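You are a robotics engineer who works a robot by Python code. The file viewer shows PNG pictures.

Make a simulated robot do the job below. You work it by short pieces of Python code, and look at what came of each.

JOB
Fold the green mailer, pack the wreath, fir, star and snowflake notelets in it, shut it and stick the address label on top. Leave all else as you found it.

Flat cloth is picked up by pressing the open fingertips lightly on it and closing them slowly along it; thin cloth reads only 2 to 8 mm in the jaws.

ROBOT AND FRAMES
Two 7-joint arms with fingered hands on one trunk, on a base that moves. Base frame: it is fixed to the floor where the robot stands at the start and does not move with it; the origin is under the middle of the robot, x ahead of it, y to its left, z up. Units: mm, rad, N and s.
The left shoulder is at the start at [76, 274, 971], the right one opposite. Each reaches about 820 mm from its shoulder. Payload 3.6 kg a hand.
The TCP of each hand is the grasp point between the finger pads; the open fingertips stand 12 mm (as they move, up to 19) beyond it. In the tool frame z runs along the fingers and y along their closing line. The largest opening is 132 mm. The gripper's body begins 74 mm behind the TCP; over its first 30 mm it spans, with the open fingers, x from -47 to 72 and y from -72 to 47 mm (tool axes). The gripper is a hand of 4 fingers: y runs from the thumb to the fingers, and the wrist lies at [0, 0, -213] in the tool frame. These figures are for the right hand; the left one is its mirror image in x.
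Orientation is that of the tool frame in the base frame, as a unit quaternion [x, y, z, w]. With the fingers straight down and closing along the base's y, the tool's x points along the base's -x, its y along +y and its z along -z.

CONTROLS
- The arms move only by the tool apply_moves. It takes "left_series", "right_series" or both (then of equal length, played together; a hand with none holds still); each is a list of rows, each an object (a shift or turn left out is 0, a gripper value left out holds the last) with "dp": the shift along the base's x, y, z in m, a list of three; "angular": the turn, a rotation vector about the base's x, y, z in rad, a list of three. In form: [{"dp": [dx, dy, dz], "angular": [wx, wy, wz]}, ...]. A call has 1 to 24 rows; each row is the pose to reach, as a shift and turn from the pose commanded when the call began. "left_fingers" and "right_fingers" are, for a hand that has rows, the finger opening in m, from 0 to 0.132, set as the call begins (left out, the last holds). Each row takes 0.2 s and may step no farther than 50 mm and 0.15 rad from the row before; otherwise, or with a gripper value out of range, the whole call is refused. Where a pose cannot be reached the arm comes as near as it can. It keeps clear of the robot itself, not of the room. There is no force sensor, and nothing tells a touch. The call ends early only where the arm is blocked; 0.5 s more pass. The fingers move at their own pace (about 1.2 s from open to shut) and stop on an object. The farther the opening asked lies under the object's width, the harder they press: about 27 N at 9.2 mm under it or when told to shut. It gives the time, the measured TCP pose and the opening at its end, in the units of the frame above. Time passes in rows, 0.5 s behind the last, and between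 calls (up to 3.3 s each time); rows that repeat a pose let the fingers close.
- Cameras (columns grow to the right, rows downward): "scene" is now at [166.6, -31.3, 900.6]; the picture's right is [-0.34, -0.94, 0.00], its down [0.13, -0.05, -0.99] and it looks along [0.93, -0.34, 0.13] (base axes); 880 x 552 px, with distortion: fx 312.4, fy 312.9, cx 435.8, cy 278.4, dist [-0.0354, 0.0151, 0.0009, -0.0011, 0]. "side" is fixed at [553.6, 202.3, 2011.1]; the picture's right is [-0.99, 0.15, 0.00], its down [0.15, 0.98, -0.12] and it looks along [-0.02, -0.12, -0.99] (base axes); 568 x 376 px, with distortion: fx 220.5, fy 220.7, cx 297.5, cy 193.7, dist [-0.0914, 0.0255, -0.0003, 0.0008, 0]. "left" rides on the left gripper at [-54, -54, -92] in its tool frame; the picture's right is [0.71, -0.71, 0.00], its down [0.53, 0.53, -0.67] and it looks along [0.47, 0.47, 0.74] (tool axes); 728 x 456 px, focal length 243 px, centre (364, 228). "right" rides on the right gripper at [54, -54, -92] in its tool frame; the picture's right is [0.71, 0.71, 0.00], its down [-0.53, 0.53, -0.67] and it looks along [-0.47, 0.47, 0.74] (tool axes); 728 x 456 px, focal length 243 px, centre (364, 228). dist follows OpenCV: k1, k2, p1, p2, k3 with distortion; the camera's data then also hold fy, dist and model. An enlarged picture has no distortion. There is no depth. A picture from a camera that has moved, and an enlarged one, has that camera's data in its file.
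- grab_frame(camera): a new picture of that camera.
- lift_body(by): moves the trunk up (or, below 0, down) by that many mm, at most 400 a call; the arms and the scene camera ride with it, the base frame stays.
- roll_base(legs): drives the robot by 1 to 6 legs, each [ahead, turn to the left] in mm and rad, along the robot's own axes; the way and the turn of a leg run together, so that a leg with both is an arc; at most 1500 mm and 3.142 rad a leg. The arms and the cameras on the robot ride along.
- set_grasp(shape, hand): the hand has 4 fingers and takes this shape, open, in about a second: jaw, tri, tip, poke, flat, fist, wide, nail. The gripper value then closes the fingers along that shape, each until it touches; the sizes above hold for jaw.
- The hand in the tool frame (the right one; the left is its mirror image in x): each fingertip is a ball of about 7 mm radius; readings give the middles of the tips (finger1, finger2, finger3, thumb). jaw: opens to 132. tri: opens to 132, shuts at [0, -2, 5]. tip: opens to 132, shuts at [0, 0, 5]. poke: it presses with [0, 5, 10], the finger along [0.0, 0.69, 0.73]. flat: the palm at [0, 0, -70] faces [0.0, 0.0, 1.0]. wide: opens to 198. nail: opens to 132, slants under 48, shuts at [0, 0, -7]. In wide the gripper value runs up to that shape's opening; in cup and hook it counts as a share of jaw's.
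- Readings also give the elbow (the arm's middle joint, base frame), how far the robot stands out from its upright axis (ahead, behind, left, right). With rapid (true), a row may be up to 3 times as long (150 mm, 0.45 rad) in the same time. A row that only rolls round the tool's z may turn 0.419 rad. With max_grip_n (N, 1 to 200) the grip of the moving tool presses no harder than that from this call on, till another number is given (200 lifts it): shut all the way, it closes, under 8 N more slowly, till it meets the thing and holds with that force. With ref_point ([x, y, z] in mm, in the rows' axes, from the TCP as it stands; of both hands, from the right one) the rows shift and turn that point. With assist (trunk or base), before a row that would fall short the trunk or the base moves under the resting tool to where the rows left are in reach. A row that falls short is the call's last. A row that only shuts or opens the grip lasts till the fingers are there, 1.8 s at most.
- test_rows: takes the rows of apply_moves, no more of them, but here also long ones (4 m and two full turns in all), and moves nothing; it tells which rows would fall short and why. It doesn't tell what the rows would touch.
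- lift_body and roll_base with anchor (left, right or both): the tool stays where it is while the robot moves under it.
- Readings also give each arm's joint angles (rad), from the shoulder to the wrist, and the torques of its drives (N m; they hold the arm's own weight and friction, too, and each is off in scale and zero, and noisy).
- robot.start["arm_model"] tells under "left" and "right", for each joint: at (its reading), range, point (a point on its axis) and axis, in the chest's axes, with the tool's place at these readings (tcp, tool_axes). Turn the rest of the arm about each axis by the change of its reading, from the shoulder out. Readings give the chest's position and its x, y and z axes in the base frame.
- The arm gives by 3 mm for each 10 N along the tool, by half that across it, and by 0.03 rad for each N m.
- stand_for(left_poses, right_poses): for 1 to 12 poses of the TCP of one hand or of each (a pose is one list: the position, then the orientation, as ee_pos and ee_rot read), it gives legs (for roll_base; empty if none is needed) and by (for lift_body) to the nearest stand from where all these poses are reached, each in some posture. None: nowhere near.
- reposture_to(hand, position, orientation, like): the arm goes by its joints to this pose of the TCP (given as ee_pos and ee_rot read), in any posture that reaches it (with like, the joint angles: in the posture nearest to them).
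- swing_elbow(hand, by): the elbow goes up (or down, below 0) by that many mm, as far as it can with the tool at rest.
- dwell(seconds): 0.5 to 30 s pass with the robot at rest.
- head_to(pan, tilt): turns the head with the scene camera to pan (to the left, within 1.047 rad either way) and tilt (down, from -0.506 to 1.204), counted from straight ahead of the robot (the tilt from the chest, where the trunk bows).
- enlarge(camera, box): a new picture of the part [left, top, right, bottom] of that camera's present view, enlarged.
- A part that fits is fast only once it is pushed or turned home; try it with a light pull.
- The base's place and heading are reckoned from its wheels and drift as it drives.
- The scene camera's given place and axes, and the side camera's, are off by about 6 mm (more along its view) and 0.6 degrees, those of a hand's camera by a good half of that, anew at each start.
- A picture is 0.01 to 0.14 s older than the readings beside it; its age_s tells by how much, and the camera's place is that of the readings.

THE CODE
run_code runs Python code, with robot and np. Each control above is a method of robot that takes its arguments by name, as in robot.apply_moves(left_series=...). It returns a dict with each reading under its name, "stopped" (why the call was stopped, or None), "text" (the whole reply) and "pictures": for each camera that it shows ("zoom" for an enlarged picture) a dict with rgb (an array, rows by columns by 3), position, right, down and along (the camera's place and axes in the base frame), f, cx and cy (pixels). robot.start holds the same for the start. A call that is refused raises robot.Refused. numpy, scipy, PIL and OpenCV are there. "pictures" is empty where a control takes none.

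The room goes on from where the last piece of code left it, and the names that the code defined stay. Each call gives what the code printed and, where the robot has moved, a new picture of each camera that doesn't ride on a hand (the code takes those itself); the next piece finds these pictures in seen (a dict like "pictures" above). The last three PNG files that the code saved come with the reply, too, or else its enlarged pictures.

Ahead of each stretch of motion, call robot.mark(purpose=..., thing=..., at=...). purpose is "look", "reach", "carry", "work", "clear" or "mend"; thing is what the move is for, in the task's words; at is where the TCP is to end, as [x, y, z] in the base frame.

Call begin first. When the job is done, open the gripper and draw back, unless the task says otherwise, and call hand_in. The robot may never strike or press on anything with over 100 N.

Request:
begin()

```text
The code runs in /workdir/runs/start0.
time: 0.0
left_ee_pos: [354.7, -24.0, 998.6]
left_ee_rot: [0.0, 1.0, 0.0, 0.0]
left_width: 131.9
left_shape: jaw
left_fingertips: [[-73.5, 0.0, 5.2], [0.2, 72.7, 4.9], [73.2, -0.1, 5.1], [0.1, -73.2, 5.1]]
left_joint angles: [2.073, 0.421, -0.881, 1.534, -1.203, 1.974, 0.143]
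left_joint torques: [10.28, 6.3, 4.14, -3.78, -0.11, -0.04, 0.2]
left_elbow: [360.5, 236.8, 1089.2]
right_ee_pos: [285.0, -305.9, 1001.2]
right_ee_rot: [-0.001, 1.0, 0.0, -0.001]
right_width: 132.2
right_shape: jaw
right_fingertips: [[72.1, 0.1, 5.1], [-0.4, 71.7, 4.8], [-71.1, 0.4, 5.4], [0.8, -72.9, 5.3]]
right_joint angles: [1.749, 1.578, -0.634, 2.192, -0.766, 2.011, 2.869]
right_joint torques: [8.44, 1.58, 3.9, -2.52, -0.04, 0.08, -0.09]
right_elbow: [197.7, -545.8, 1074.4]
trunk travel left (down, up): [-225.0, 451.0]
robot x, y, heading: [-1.6, 2.3, 0.001]
stands out: [435.0, 250.0, 341.0, 611.0]
chest position: [34.8, -0.9, 947.0]
chest axes: [[0.9867, 0.0, -0.1623], [0.0, 1.0, 0.0], [0.1623, 0.0, 0.9867]]
head pan, tilt: [-0.349, -0.136]
at 0 s; pictures: scene, side
```

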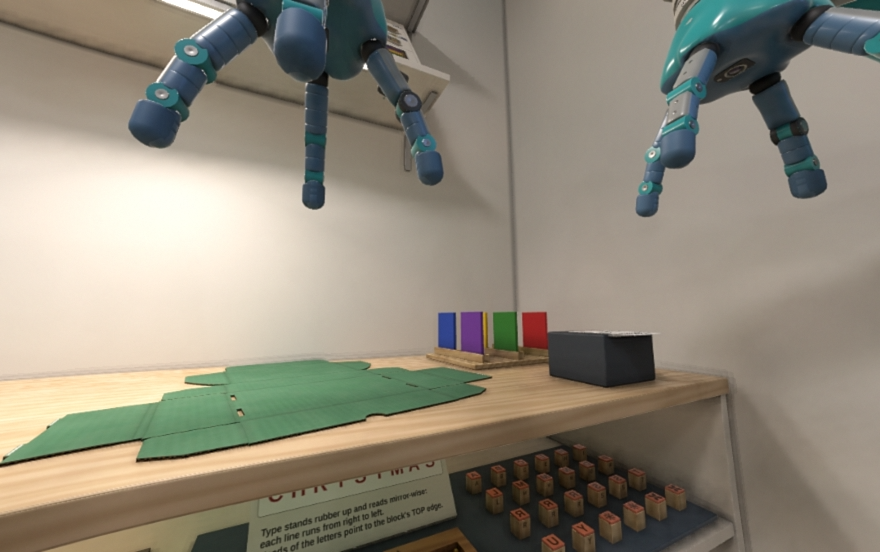

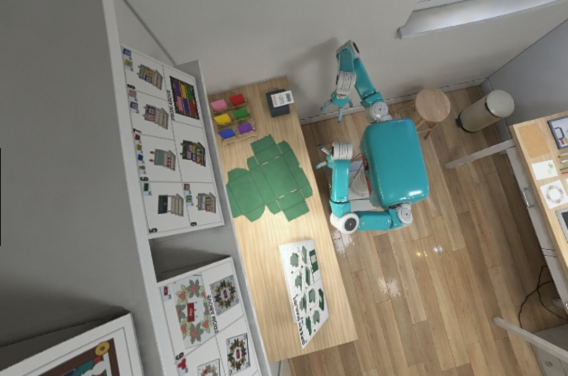

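```python
import json, os
from PIL import Image
print(robot.start.keys())
print({k:(v if k!='pictures' else None) for k,v in robot.start.items() if k not in('text',)})
def save(p,name):
    Image.fromarray(p['rgb']).save(name)
for k,p in robot.start['pictures'].items():
    print(k,{a:b for a,b in p.items() if a!='rgb'})
z=robot.enlarge(camera='side',box=[200,70,330,230]); save(z['pictures']['zoom'],'a.png')
print({a:b for a,b in z['pictures']['zoom'].items() if a!='rgb'}, z['pictures']['zoom']['rgb'].shape)
z=robot.enlarge(camera='side',box=[250,230,360,355]); save(z['pictures']['zoom'],'b.png')
z=robot.enlarge(camera='scene',box=[400,280,700,420]); save(z['pictures']['zoom'],'c.png')
```

```text
dict_keys(['stopped', 'text', 'time', 'left_ee_pos', 'left_ee_rot', 'left_width', 'left_shape', 'left_fingertips', 'left_joint angles', 'left_joint torques', 'left_elbow', 'right_ee_pos', 'right_ee_rot', 'right_width', 'right_shape', 'right_fingertips', 'right_joint angles', 'right_joint torques', 'right_elbow', 'trunk travel left (down, up)', 'robot x, y, heading', 'stands out', 'chest position', 'chest axes', 'head pan, tilt', 'pictures', 'arm_model'])
{'stopped': None, 'time': 0.0, 'left_ee_pos': [354.7, -24.0, 998.6], 'left_ee_rot': [0.0, 1.0, 0.0, 0.0], 'left_width': 131.9, 'left_shape': 'jaw', 'left_fingertips': [[-73.5, 0.0, 5.2], [0.2, 72.7, 4.9], [73.2, -0.1, 5.1], [0.1, -73.2, 5.1]], 'left_joint angles': [2.073, 0.421, -0.881, 1.534, -1.203, 1.974, 0.143], 'left_joint torques': [10.28, 6.3, 4.14, -3.78, -0.11, -0.04, 0.2], 'left_elbow': [360.5, 236.8, 1089.2], 'right_ee_pos': [285.0, -305.9, 1001.2], 'right_ee_rot': [-0.001, 1.0, 0.0, -0.001], 'right_width': 132.2, 'right_shape': 'jaw', 'right_fingertips': [[72.1, 0.1, 5.1], [-0.4, 71.7, 4.8], [-71.1, 0.4, 5.4], [0.8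, -72.9, 5.3]], 'right_joint angles': [1.749, 1.578, -0.634, 2.192, -0.766, 2.011, 2.869], 'right_joint torques': [8.44, 1.58, 3.9, -2.52, -0.04, 0.08, -0.09], 'right_elbow': [197.7, -545.8, 1074.4], 'trunk travel left (down, up)': [-225.0, 451.0], 'robot x, y, heading': [-1.6, 2.3, 0.001], 'stands out': [435.0, 250.0, 341.0, 611.0], 'chest position': [34.8, -0.9, 947.0], 'chest axes': [[0.9867, 0.0, -0.1623], [0.0, 1.0, 0.0], [0.1623, 0.0, 0.9867]], 'head pan, tilt': [-0.349, -0.136], 'pictures': None, 'arm_model': {'left': {'at': [2.07328, 0.42045, -0.88122, 1.53449, -1.20218, 1.97467, 0.14382], 'range': [[-1.15192, 2.96706], [-0.40143, 2.56563], [-2.56563, 2.56563], [0.03491, 2.51327], [-2.86234, 2.86234], [-2.00713, 2.00713], [-3.00197, 3.00197]], 'point': [[18.9, 214.6, 1.4], [36.5, 273.9, 29.8], [117.9, 271.4, 76.0], [301.2, 239.1, 193.9], [308.9, 155.4, 241.6], [271.0, -22.8, 313.4], [279.9, -22.9, 259.1]], 'axis': [[0.0003, -0.9554, -0.2955], [-0.4824, -0.2589, 0.8368], [-0.8696, 0.0265, -0.4931], [0.4393, -0.4145, -0.797], [0.1939, 0.91, -0.3664], [0.9765, -0.1433, 0.1607], [-0.1624, 0.0001, 0.9867]], 'slides': [False, False, False, False, False, False, False], 'tcp': [305.6, -22.9, 103.3], 'tool_axes': [[-0.9867, 0.0001, -0.1624], [0.0001, 1.0, -0.0001], [0.1624, -0.0001, -0.9867]]}, 'right': {'at': [1.74899, 1.5769, -0.63286, 2.19231, -0.76655, 2.01132, 2.86984], 'range': [[-1.15192, 2.96706], [-0.40143, 2.56563], [-2.56563, 2.56563], [0.03491, 2.51327], [-2.86234, 2.86234], [-2.00713, 2.00713], [-3.00197, 3.00197]], 'point': [[18.9, -214.5, 1.4], [38.7, -275.6, 24.0], [65.3, -359.7, 55.1], [139.6, -543.7, 151.1], [169.0, -477.4, 215.0], [202.4, -306.7, 305.1], [211.3, -306.7, 250.8]], 'axis': [[-0.0003, -0.9553, 0.2956], [0.1781, -0.2909, -0.94], [0.2847, -0.8992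, 0.3322], [-0.8649, -0.0915, 0.4936], [0.1704, 0.8714, 0.46], [-0.9505, 0.2684, -0.1564], [0.1623, -0.0001, -0.9867]], 'slides': [False, False, False, False, False, False, False], 'tcp': [236.9, -306.8, 95.0], 'tool_axes': [[-0.9867, -0.0001, -0.1623], [0.0, 1.0, -0.0001], [0.1623, -0.0001, -0.9867]]}}}
scene {'position': array([166.6, -31.3, 900.6]), 'right': array([-3.413e-01, -9.400e-01,  3.000e-04]), 'down': array([ 0.1266, -0.0463, -0.9909]), 'along': array([ 0.9314, -0.3381,  0.1348]), 'f': 312.4, 'cx': 435.8, 'cy': 278.4, 'fy': 312.9, 'dist': array([-0.0354,  0.0151,  0.0009, -0.0011,  0.    ]), 'model': 'radial', 'age_s': 0.022}
right {'position': array([ 230.7, -361. , 1092.8]), 'right': array([-7.068e-01,  7.074e-01,  4.000e-04]), 'down': array([0.5266, 0.5258, 0.6681]), 'along': array([ 0.4724,  0.4724, -0.744 ]), 'f': 242.9, 'cx': 364.0, 'cy': 228.0, 'age_s': 0.02}
left {'position': array([ 408.1,  -77.4, 1088.6]), 'right': array([-7.064e-01, -7.078e-01, -3.000e-04]), 'down': array([-0.5262,  0.5249,  0.6691]), 'along': array([-0.4734,  0.4728, -0.7432]), 'f': 242.9, 'cx': 364.0, 'cy': 228.0, 'age_s': 0.028}
side {'position': array([ 553.6,  202.3, 2011.1]), 'right': array([-0.9888,  0.1492,  0.    ]), 'down': array([ 0.1481,  0.9821, -0.1163]), 'along': array([-0.0174, -0.115 , -0.9932]), 'f': 220.5, 'cx': 297.5, 'cy': 193.7, 'fy': 220.7, 'dist': array([-0.0914,  0.0255, -0.0003,  0.0008,  0.    ]), 'model': 'radial', 'age_s': 0.039}
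{'position': array([ 553.6,  202.3, 2011.1]), 'right': array([-0.9888,  0.1492,  0.    ]), 'down': array([ 0.1481,  0.9821, -0.1163]), 'along': array([-0.0174, -0.115 , -0.9932]), 'f': 499.8, 'cx': 361.7, 'cy': 292.6, 'age_s': 0.039} (377, 568, 3)
at 0 s; pictures: a.png, b.png, c.png
```

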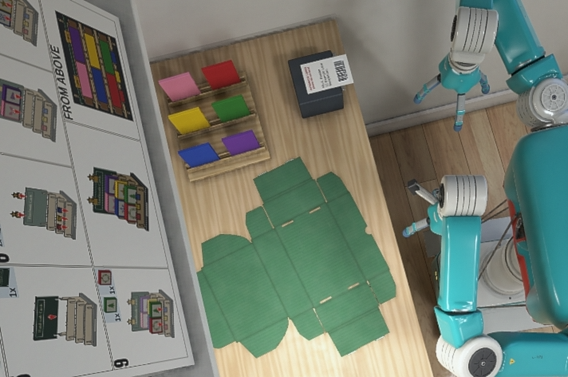

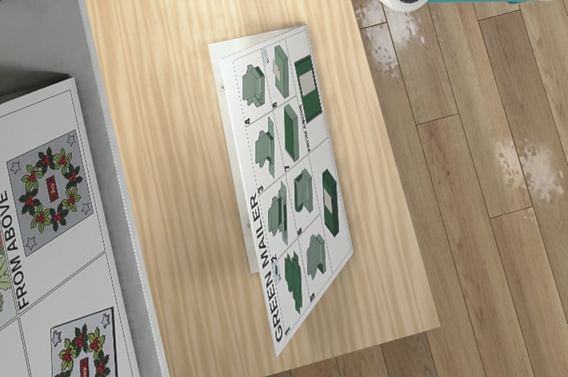

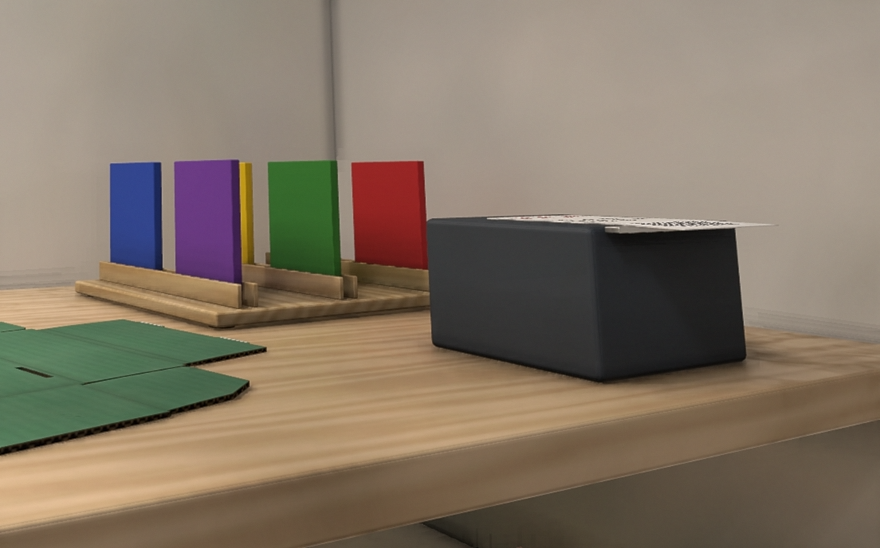

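```python
for c,n in (('left','a.png'),('right','b.png')):
    z=robot.grab_frame(camera=c); save(z['pictures'][c],n)
z=robot.enlarge(camera='side',box=[275,235,335,350]); save(z['pictures']['zoom'],'c.png')
```

```text
at 0 s; pictures: a.png, b.png, c.png
```

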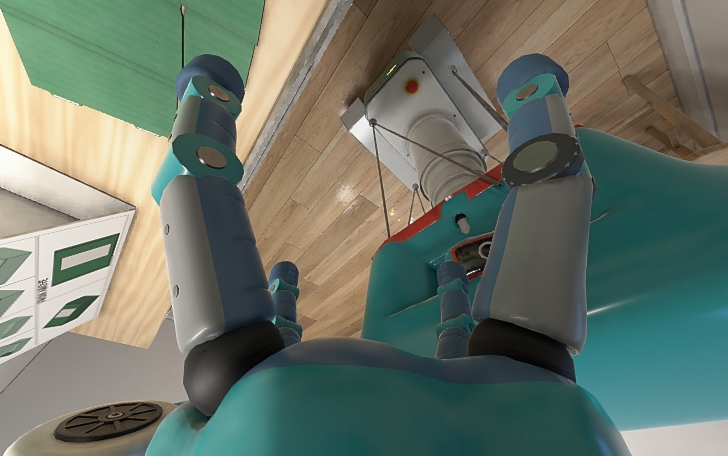

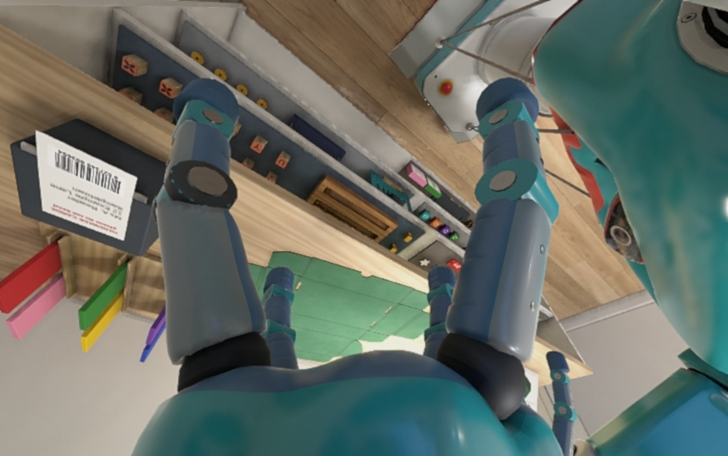

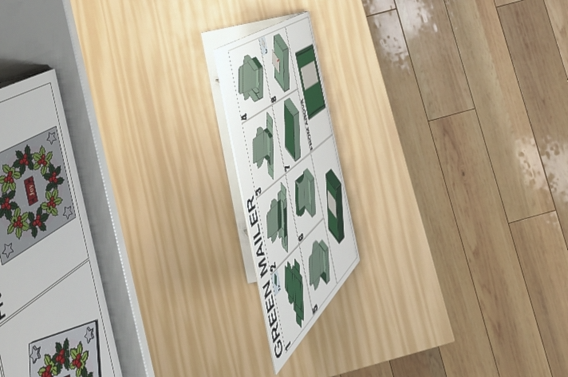

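```python
robot.mark(purpose='look',thing='green mailer instruction card',at=[354.7,-24,998.6])
r=robot.head_to(pan=0.75,tilt=0.0)
print(r['text'])
p=r['pictures'].get('scene') or robot.grab_frame(camera='scene')['pictures']['scene']
save(p,'a.png')
```

```text
time: 1.7
left_ee_pos: [353.7, -22.2, 998.0]
left_ee_rot: [0.0, 1.0, 0.0, -0.001]
left_width: 131.9
left_shape: jaw
left_fingertips: [[-73.5, 0.0, 5.2], [0.2, 72.7, 4.9], [73.2, -0.1, 5.1], [0.1, -73.2, 5.1]]
left_joint angles: [2.072, 0.421, -0.881, 1.536, -1.203, 1.974, 0.145]
left_joint torques: [10.25, 6.01, 4.13, -3.65, -0.11, -0.03, 0.2]
left_elbow: [363.2, 238.5, 1089.8]
right_ee_pos: [284.7, -307.1, 1000.5]
right_ee_rot: [-0.001, 1.0, 0.0, -0.001]
right_width: 132.2
right_shape: jaw
right_fingertips: [[72.1, 0.1, 5.1], [-0.4, 71.7, 4.8], [-71.1, 0.4, 5.4], [0.8, -72.9, 5.3]]
right_joint angles: [1.747, 1.578, -0.634, 2.194, -0.766, 2.011, 2.869]
right_joint torques: [8.55, 1.95, 3.72, -2.29, -0.01, 0.09, -0.15]
right_elbow: [197.7, -545.8, 1074.4]
trunk travel left (down, up): [-225.0, 451.0]
robot x, y, heading: [-1.6, 2.3, 0.001]
stands out: [434.0, 250.0, 341.0, 611.0]
chest position: [34.8, -0.9, 947.0]
chest axes: [[0.9867, 0.0, -0.1623], [0.0, 1.0, 0.0], [0.1623, 0.0, 0.9867]]
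head pan, tilt: [0.75, -0.002]
at 2 s; pictures: scene, side, a.png
```

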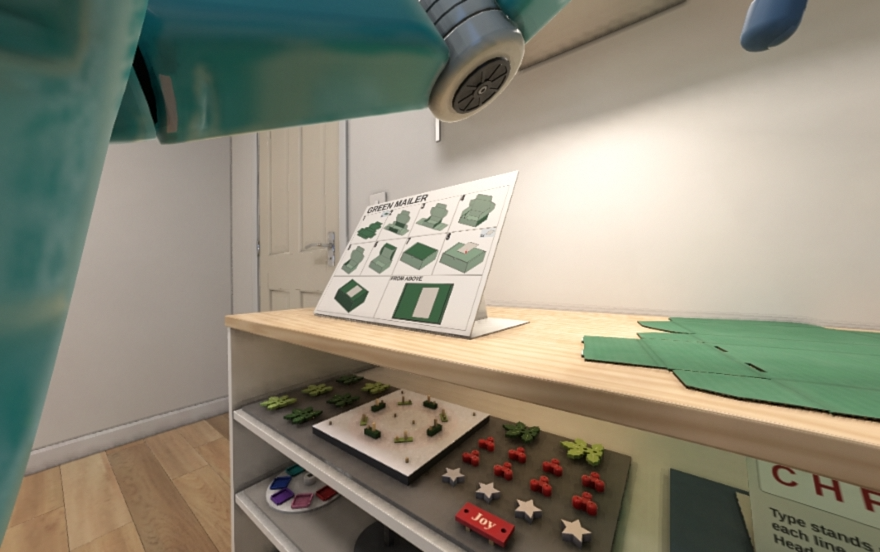

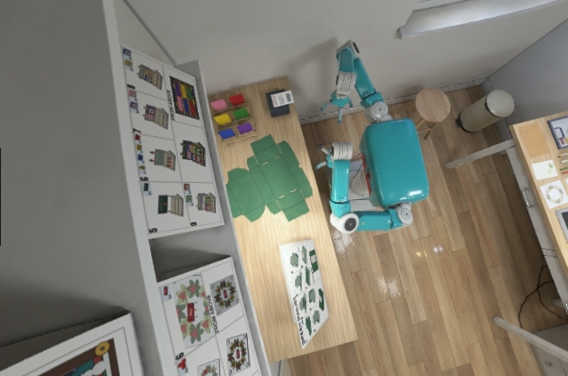

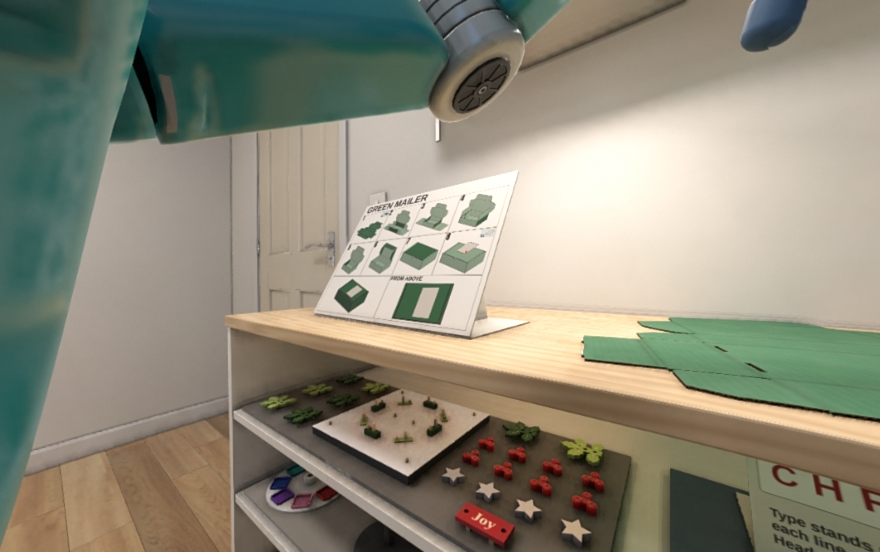

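```python
S1=p
z=robot.enlarge(camera='scene',box=[300,165,530,340]); save(z['pictures']['zoom'],'a.png')
z=robot.enlarge(camera='scene',box=[345,185,435,245]); save(z['pictures']['zoom'],'b.png')
z=robot.enlarge(camera='scene',box=[405,180,515,280]); save(z['pictures']['zoom'],'c.png')
```

```text
at 2 s; pictures: a.png, b.png, c.png
```

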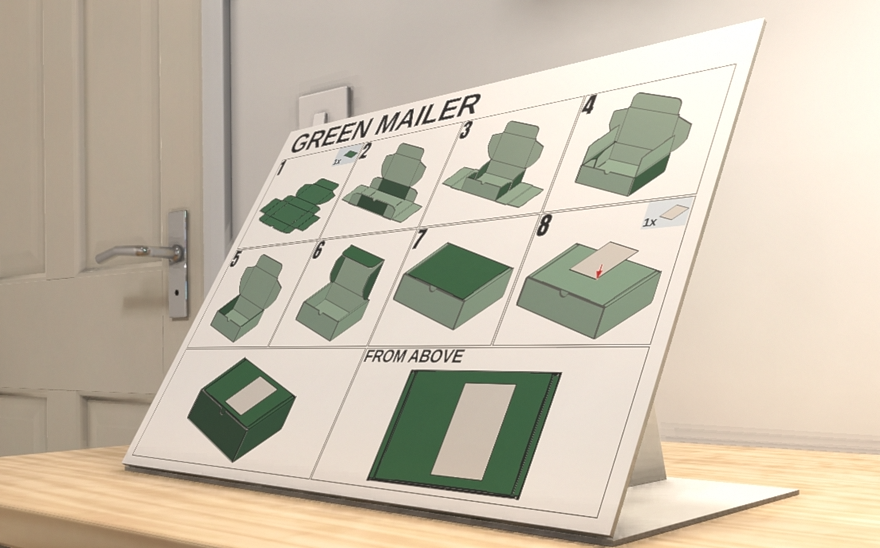

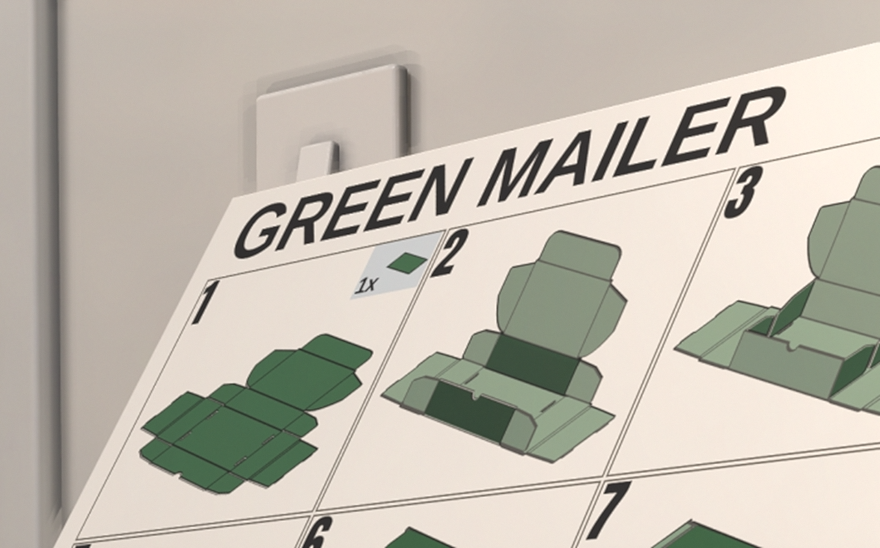

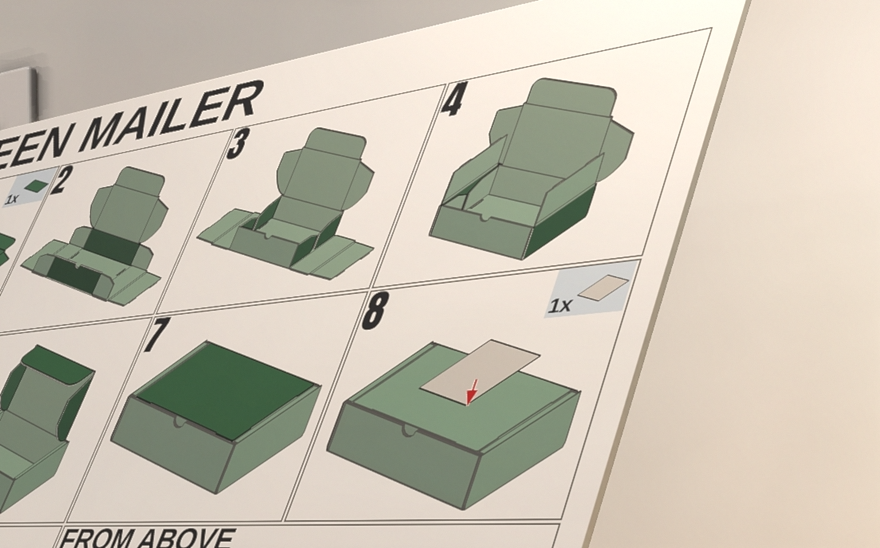

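```python
z=robot.enlarge(camera='scene',box=[335,235,425,285]); save(z['pictures']['zoom'],'a.png')
z=robot.enlarge(camera='scene',box=[325,270,475,330]); save(z['pictures']['zoom'],'b.png')
z=robot.enlarge(camera='side',box=[215,125,325,230]); save(z['pictures']['zoom'],'c.png'); Z0=z['pictures']['zoom']
```

```text
at 2 s; pictures: a.png, b.png, c.png
```

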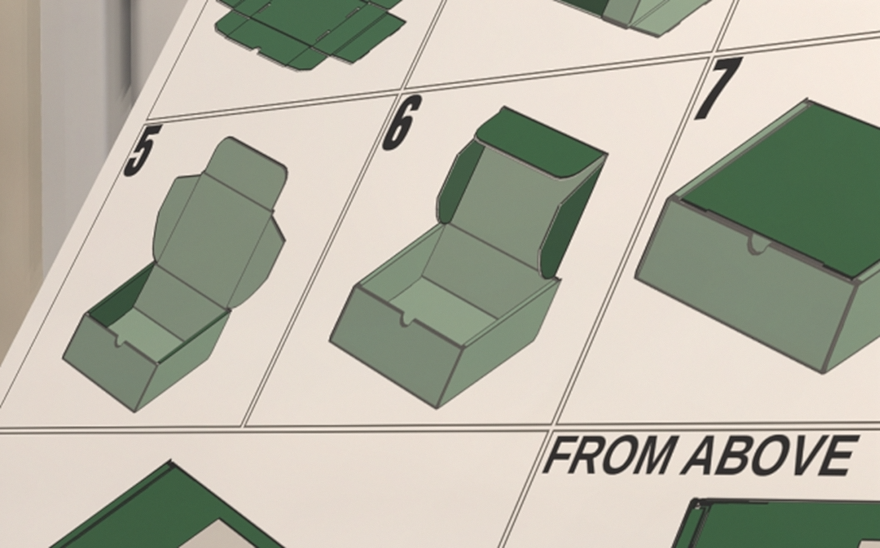

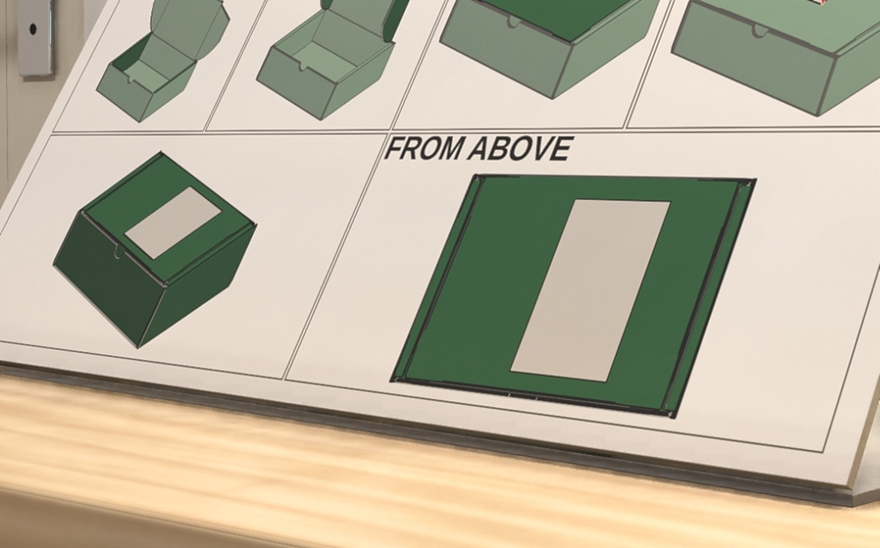

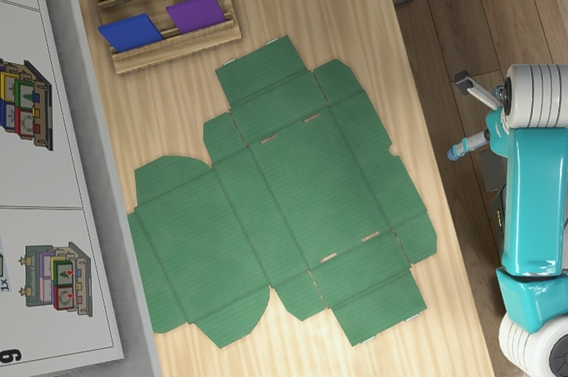

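```python
import cv2
from scipy.spatial.transform import Rotation as Rot
np.set_printoptions(precision=1,suppress=True,linewidth=160)
def Kof(p): return np.array([[p['f'],0,p['cx']],[0,p.get('fy',p['f']),p['cy']],[0,0,1.]])
def Rof(p):
    R=np.array([p['right'],p['down'],p['along']],float)
    U,_,Vt=np.linalg.svd(R); return U@Vt
def Dof(p): return np.array(p.get('dist',[0,0,0,0,0]),float)
def ray(p,u,v):
    n=cv2.undistortPointsIter(np.array([[[u,v]]],float),Kof(p),Dof(p),None,None,(cv2.TERM_CRITERIA_COUNT|cv2.TERM_CRITERIA_EPS,50,1e-9))[0,0]
    d=Rof(p).T@np.array([n[0],n[1],1.]); return np.array(p['position'],float),d/np.linalg.norm(d)
def onz(p,u,v,z):
    o,d=ray(p,u,v); return o+d*(z-o[2])/d[2]
def onplane(p,u,v,P0,n):
    o,d=ray(p,u,v); n=np.array(n,float); return o+d*((np.array(P0)-o)@n)/(d@n)
def proj(p,X):
    X=np.asarray(X,float); sh=X.shape
    c=(X.reshape(-1,3)-np.array(p['position']))@Rof(p).T
    x=c[:,0]/c[:,2]; y=c[:,1]/c[:,2]; k1,k2,p1,p2,k3=Dof(p); r2=x*x+y*y
    f=1+k1*r2+k2*r2*r2+k3*r2**3
    xd=x*f+2*p1*x*y+p2*(r2+2*x*x); yd=y*f+p1*(r2+2*y*y)+2*p2*x*y
    K=Kof(p); uv=np.stack([K[0,0]*xd+K[0,2],K[1,1]*yd+K[1,2]],1); uv[c[:,2]<=1]=-1e4
    return uv.reshape(sh[:-1]+(2,))
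def tri(*obs):
    A=np.zeros((3,3));b=np.zeros(3);rs=[]
    for p,u,v in obs:
        o,d=ray(p,u,v);M=np.eye(3)-np.outer(d,d);A+=M;b+=M@o;rs.append((o,M))
    X=np.linalg.solve(A,b); return X,[round(float(np.linalg.norm(M@(X-o))),1) for o,M in rs]
def zoom(cam,box,name=None):
    z=robot.enlarge(camera=cam,box=[int(b) for b in box])['pictures']['zoom']
    if name: save(z,name)
    return z
def grab(cam,name=None):
    z=robot.grab_frame(camera=cam)['pictures'][cam]
    if name: save(z,name)
    return z
Za=zoom('side',[235,128,315,181],'a.png')
Zb=zoom('side',[235,175,315,228],'b.png')
Zc=zoom('scene',[570,280,880,440],'c.png')
```

```text
at 2 s; pictures: a.png, b.png, c.png
```

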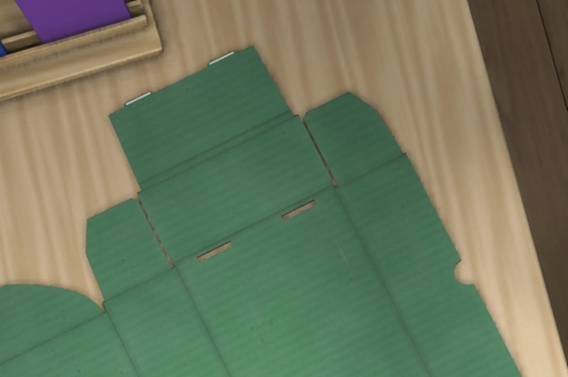

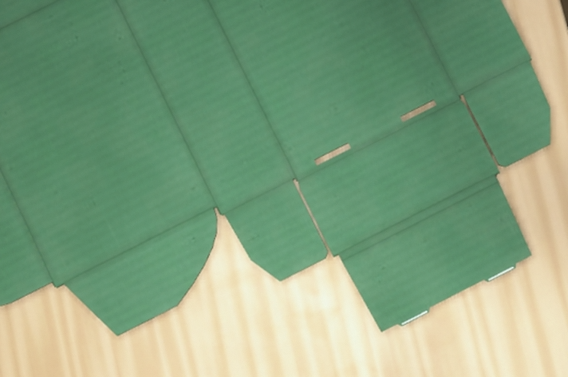

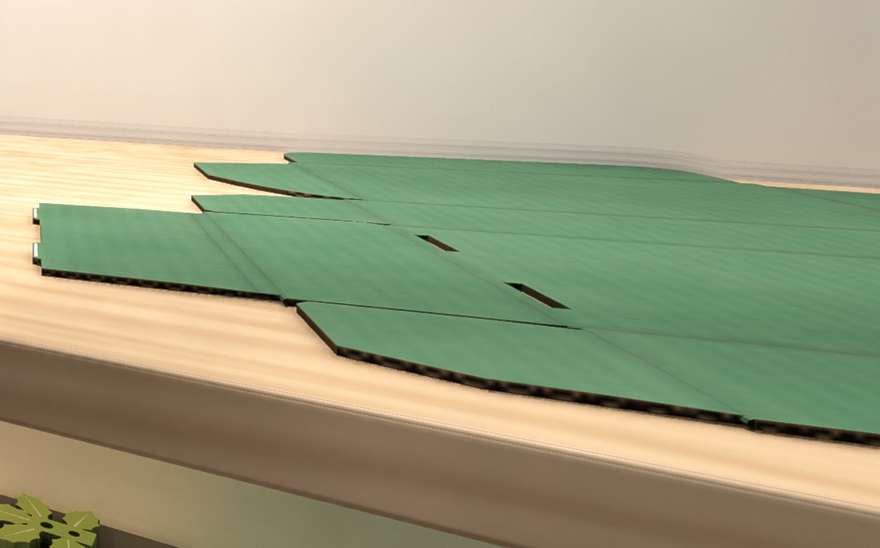

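```python
for a,b in [((531,256),(42,268)),((381,332),(40,204)),((550,145),(338,347)),((504,167),(297,305)),((419,110),(540,295)),((333,154),(437,243)),((118,335),(194,163))]:
    print(tri((Zb,*a),(Zc,*b)))
L0=robot.start['pictures']['left'];R0=robot.start['pictures']['right'];S0=robot.start['pictures']['scene'];D0=robot.start['pictures']['side']
print(tri((Zb,531,256),(L0,170,137)), tri((Zc,42,268),(L0,170,137)))
print(tri((Zb,381,332),(L0,31,83)), tri((Zc,40,204),(L0,31,83)))
```

```text
(array([480.6, 168.3, 807.9]), [0.2, 0.2])
(array([603.9, 208.3, 809.2]), [0.3, 0.3])
(array([452.5,  84.9, 806.6]), [0.0, 0.0])
(array([490.7,  96.9, 807. ]), [0.3, 0.3])
(array([549.6,  42.1, 808.5]), [0.4, 0.4])
(array([621. ,  66.1, 809.2]), [0.7, 0.7])
(array([803.7, 179.5, 811.9]), [1.2, 1.2])
(array([485.6, 166. , 803.9]), [5.5, 5.5]) (array([491.2, 169. , 803.1]), [3.6, 3.6])
(array([607.1, 206.5, 803.5]), [3.6, 3.6]) (array([609.5, 207. , 806. ]), [3.5, 3.5])
at 2 s; pictures: none, as the robot has not moved
```

```python
def ortho(p,O,ex,ey,xr,yr,s=2.0,grid=20,name=None,lab=50):
    # image columns along ex (xr), rows along ey (yr)
    O=np.array(O,float);ex=np.array(ex,float);ey=np.array(ey,float)
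    xs=np.arange(xr[0],xr[1],np.sign(xr[1]-xr[0])/s); ys=np.arange(yr[0],yr[1],np.sign(yr[1]-yr[0])/s)
    X=O+xs[None,:,None]*ex+ys[:,None,None]*ey
    uv=proj(p,X).astype(np.float32)
    im=cv2.remap(np.ascontiguousarray(p['rgb']),uv[...,0],uv[...,1],cv2.INTER_CUBIC)
    if grid:
        ov=im.copy()
        for g in range(int(np.ceil(min(xr)/grid))*grid,int(max(xr)),grid):
            c=int(round(abs(g-xr[0])*s)); cv2.line(ov,(c,0),(c,im.shape[0]),(255,255,255),1)
        for g in range(int(np.ceil(min(yr)/grid))*grid,int(max(yr)),grid):
            c=int(round(abs(g-yr[0])*s)); cv2.line(ov,(0,c),(im.shape[1],c),(255,255,255),1)
        im=cv2.addWeighted(im,0.8,ov,0.2,0)
        for g in range(int(np.ceil(min(xr)/lab))*lab,int(max(xr)),lab):
            c=int(round(abs(g-xr[0])*s)); cv2.putText(im,str(g),(c-10,12),0,0.4,(255,0,0),1)
        for g in range(int(np.ceil(min(yr)/lab))*lab,int(max(yr)),lab):
            c=int(round(abs(g-yr[0])*s)); cv2.putText(im,str(g),(2,c+4),0,0.4,(255,0,0),1)
    if name: Image.fromarray(im).save(name)
    return im
ZT=806
for n,(p,u,v) in dict(fr=(Za,334,186),br=(Za,172,266),fl=(Zb,460,96),bl=(Zb,296,180),ftr=(Za,405,154),ftl=(Zb,531,62),btr=(Za,103,305),btl=(Zb,216,210),lidl=(Zb,54,286)).items():
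    print(n,onz(p,u,v,ZT))
Zw=zoom('side',[195,65,365,365])
ortho(Zw,[0,0,ZT],[0,1,0],[1,0,0],(900,-700),(1000,300),s=0.8,grid=50,lab=100,name='a.png');
ortho(Z0,[0,0,ZT],[0,1,0],[1,0,0],(250,-350),(950,420),s=1.8,grid=50,lab=50,name='b.png');
```

```text
fr [ 586.2 -174.3  806. ]
br [ 723.7 -128.4  806. ]
fl [516.2  36.1 806. ]
bl [652.5  82.4 806. ]
ftr [ 525.8 -192.1  806. ]
ftl [456.9  17.7 806. ]
btr [ 782.2 -105.1  806. ]
btl [717.3  96.3 806. ]
lidl [848.9 135.9 806. ]
at 2 s; pictures: a.png, b.png
```

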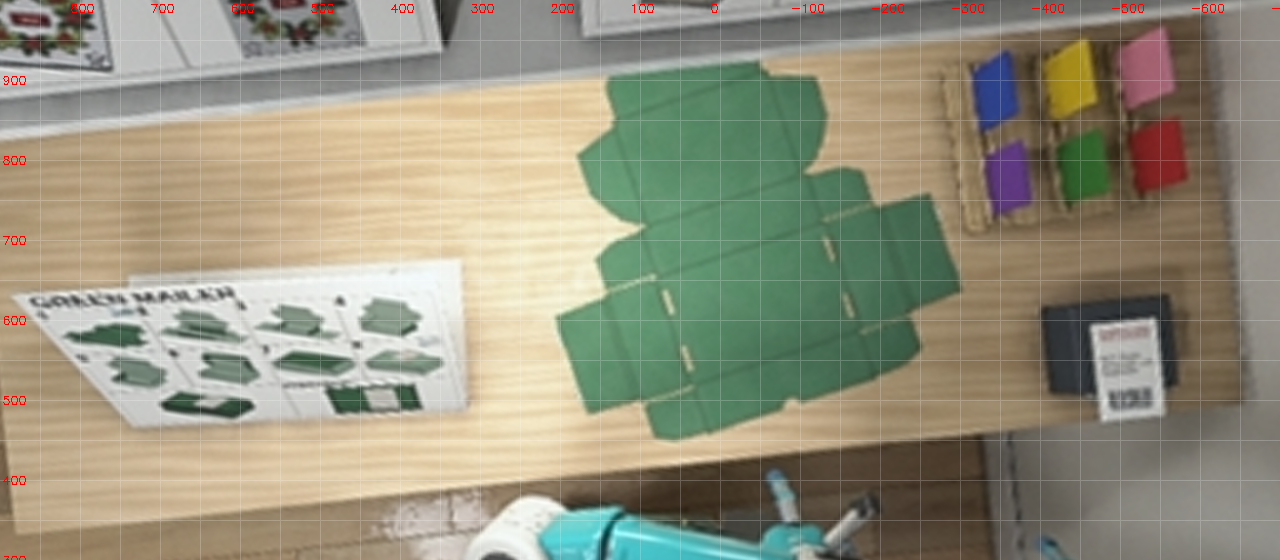

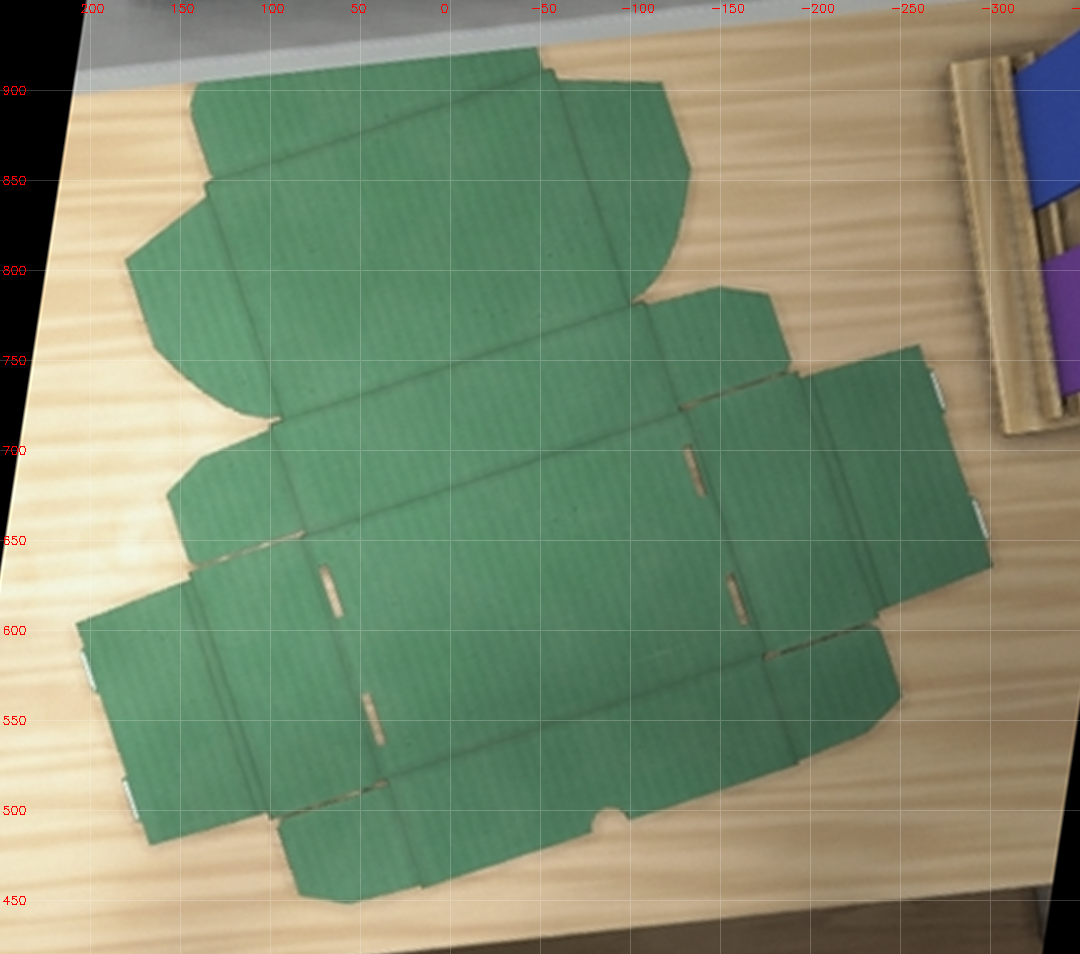

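```python
th=np.radians(18.5); BO=np.array([619.6,-46.,ZT]); U=np.array([np.cos(th),np.sin(th),0]); V=np.array([-np.sin(th),np.cos(th),0]); W=np.array([0,0,1.])
ortho(Z0,BO,V,U,(270,-270),(370,-170),s=2,grid=10,lab=50,name='a.png');
zoom('side',[160,40,250,110],'b.png')
Image.fromarray(S0['rgb'][0:200,300:560]).resize((1040,800),Image.BICUBIC).save('c.png')
```

```text
at 2 s; pictures: a.png, b.png, c.png
```

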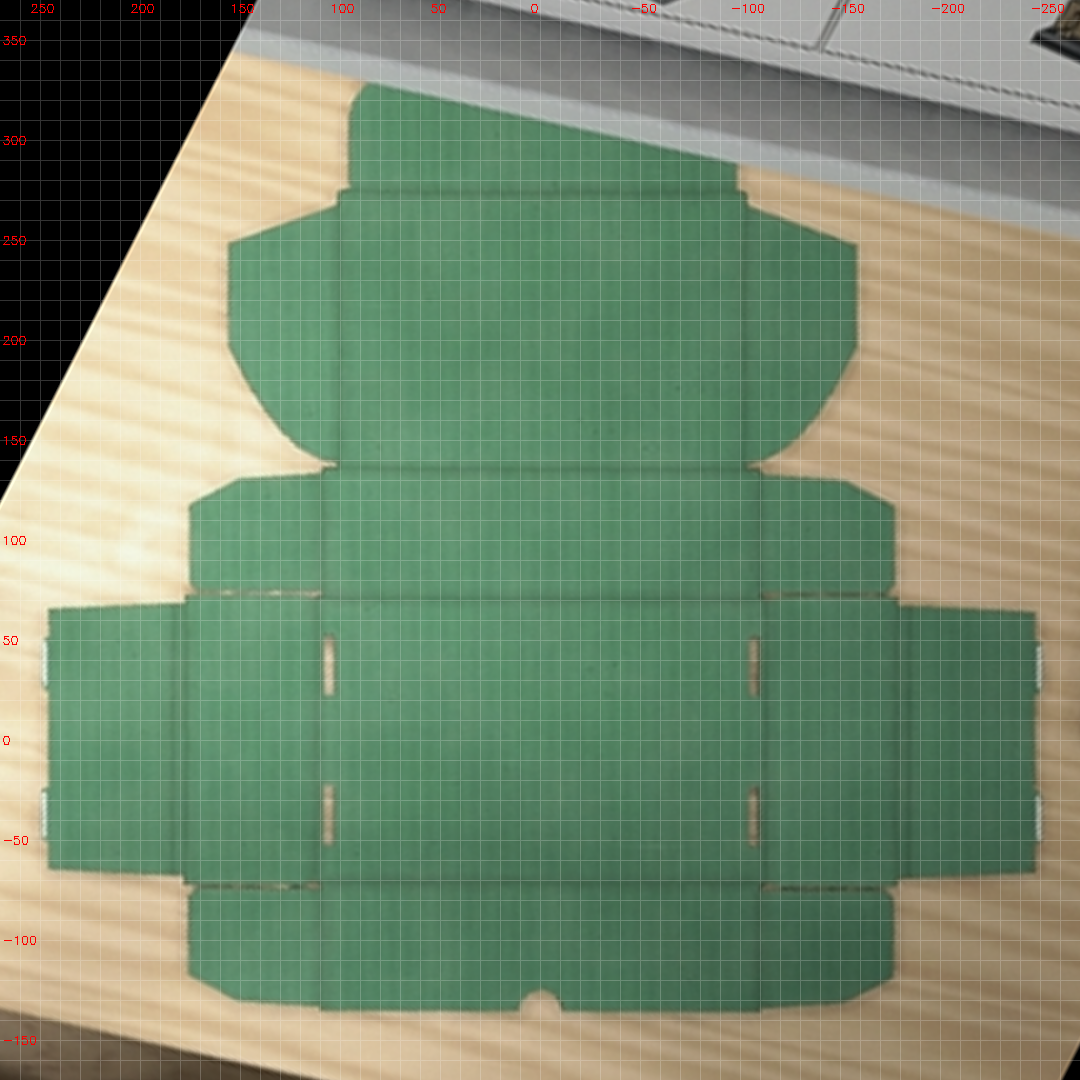

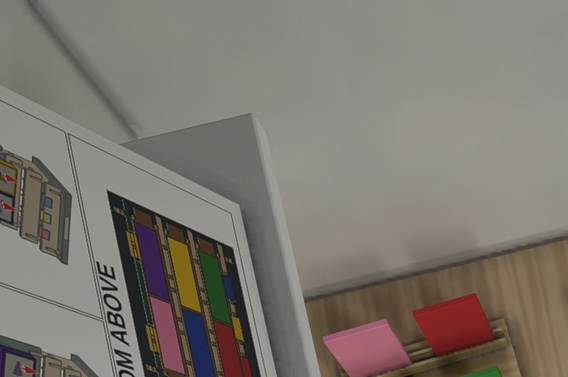

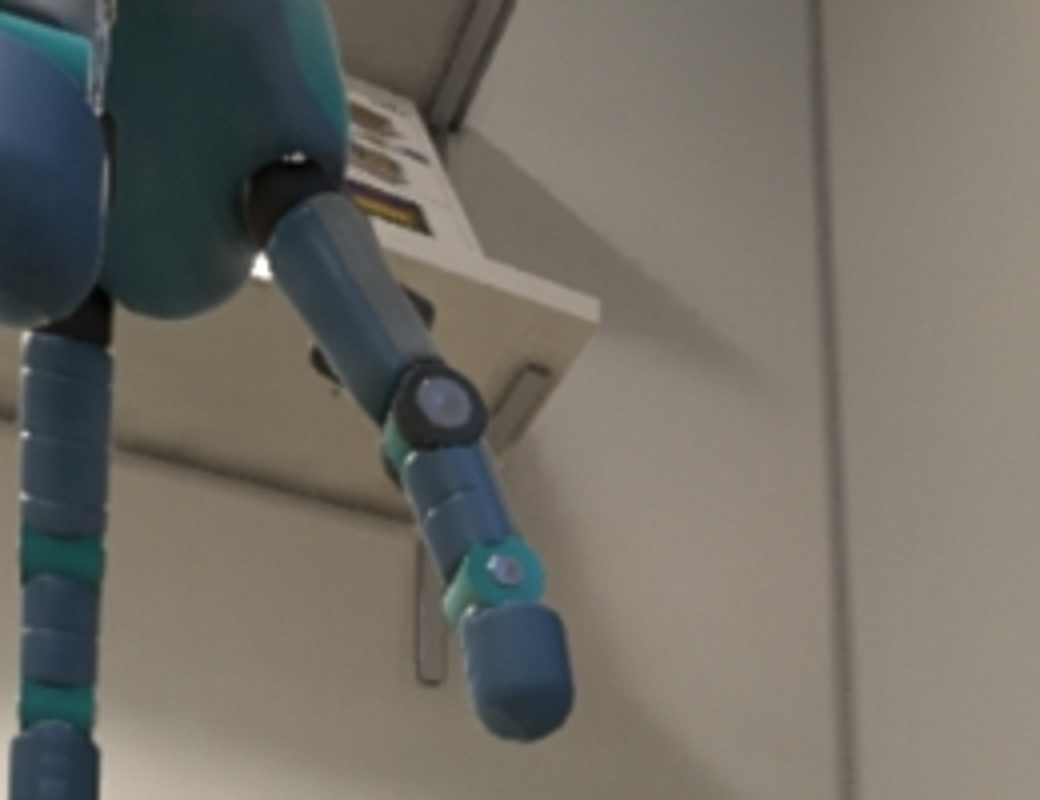

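```python
Zs=zoom('side',[160,40,250,110])
print('shelf',tri((Zs,252,114),(S0,449.5,75)))
# table edge
for uv in [(286,77),(356,341),(268,362)]: print('table',onz(D0,*uv,803))
print('wall', onz(S0,515,345,803), onz(S1,560,312,803), onz(S1,700,318,803))
Zn=zoom('side',[203,82,263,145],'a.png')
Zl=zoom('side',[258,80,302,124],'b.png')
Zr=zoom('right',[0,90,200,380],'c.png')
```

```text
shelf (array([ 765. , -281.1, 1465.5]), [1.8, 1.8])
table [ 495.7 -648.9  803. ]
table [342.5 890.1 803. ]
table [822.  927.9 803. ]
wall [1274.8 -778.2  803. ] [947.8 374.8 803. ] [1028.2   99.3  803. ]
at 2 s; pictures: a.png, b.png, c.png
```

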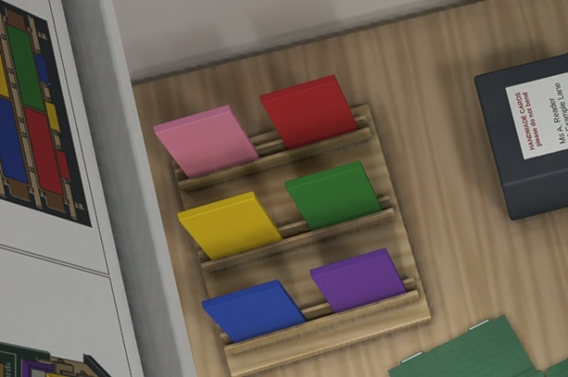

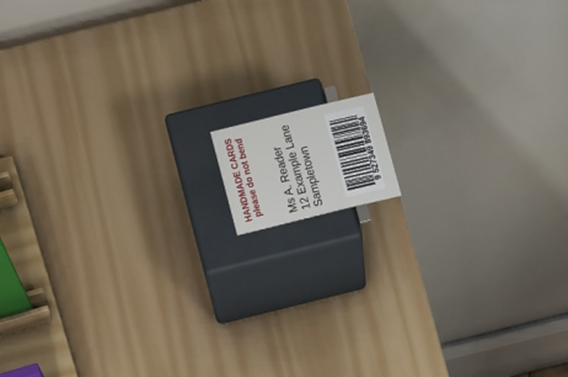

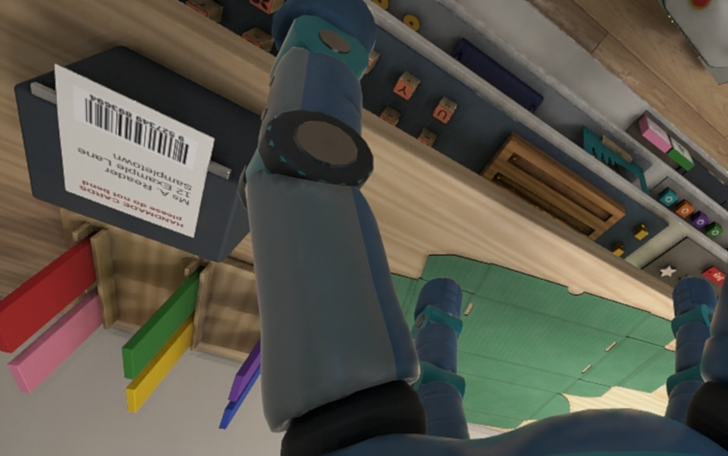

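```python
Zf=zoom('left',[300,0,560,220],'a.png')
Zg=zoom('right',[360,0,620,170],'b.png')
zoom('side',[300,30,460,250],'c.png')
print(robot.stand_for(left_poses=[[620,-46,815,0,1,0,0],[560,120,830,0,1,0,0],[720,130,830,0,1,0,0]],right_poses=[[620,-46,815,0,1,0,0],[780,-170,830,0,1,0,0]]))
```

```text
{'stopped': None, 'text': 'legs: None\nby: None', 'legs': None, 'by': None, 'pictures': {}}
at 2 s; pictures: scene, side, a.png, b.png, c.png
```

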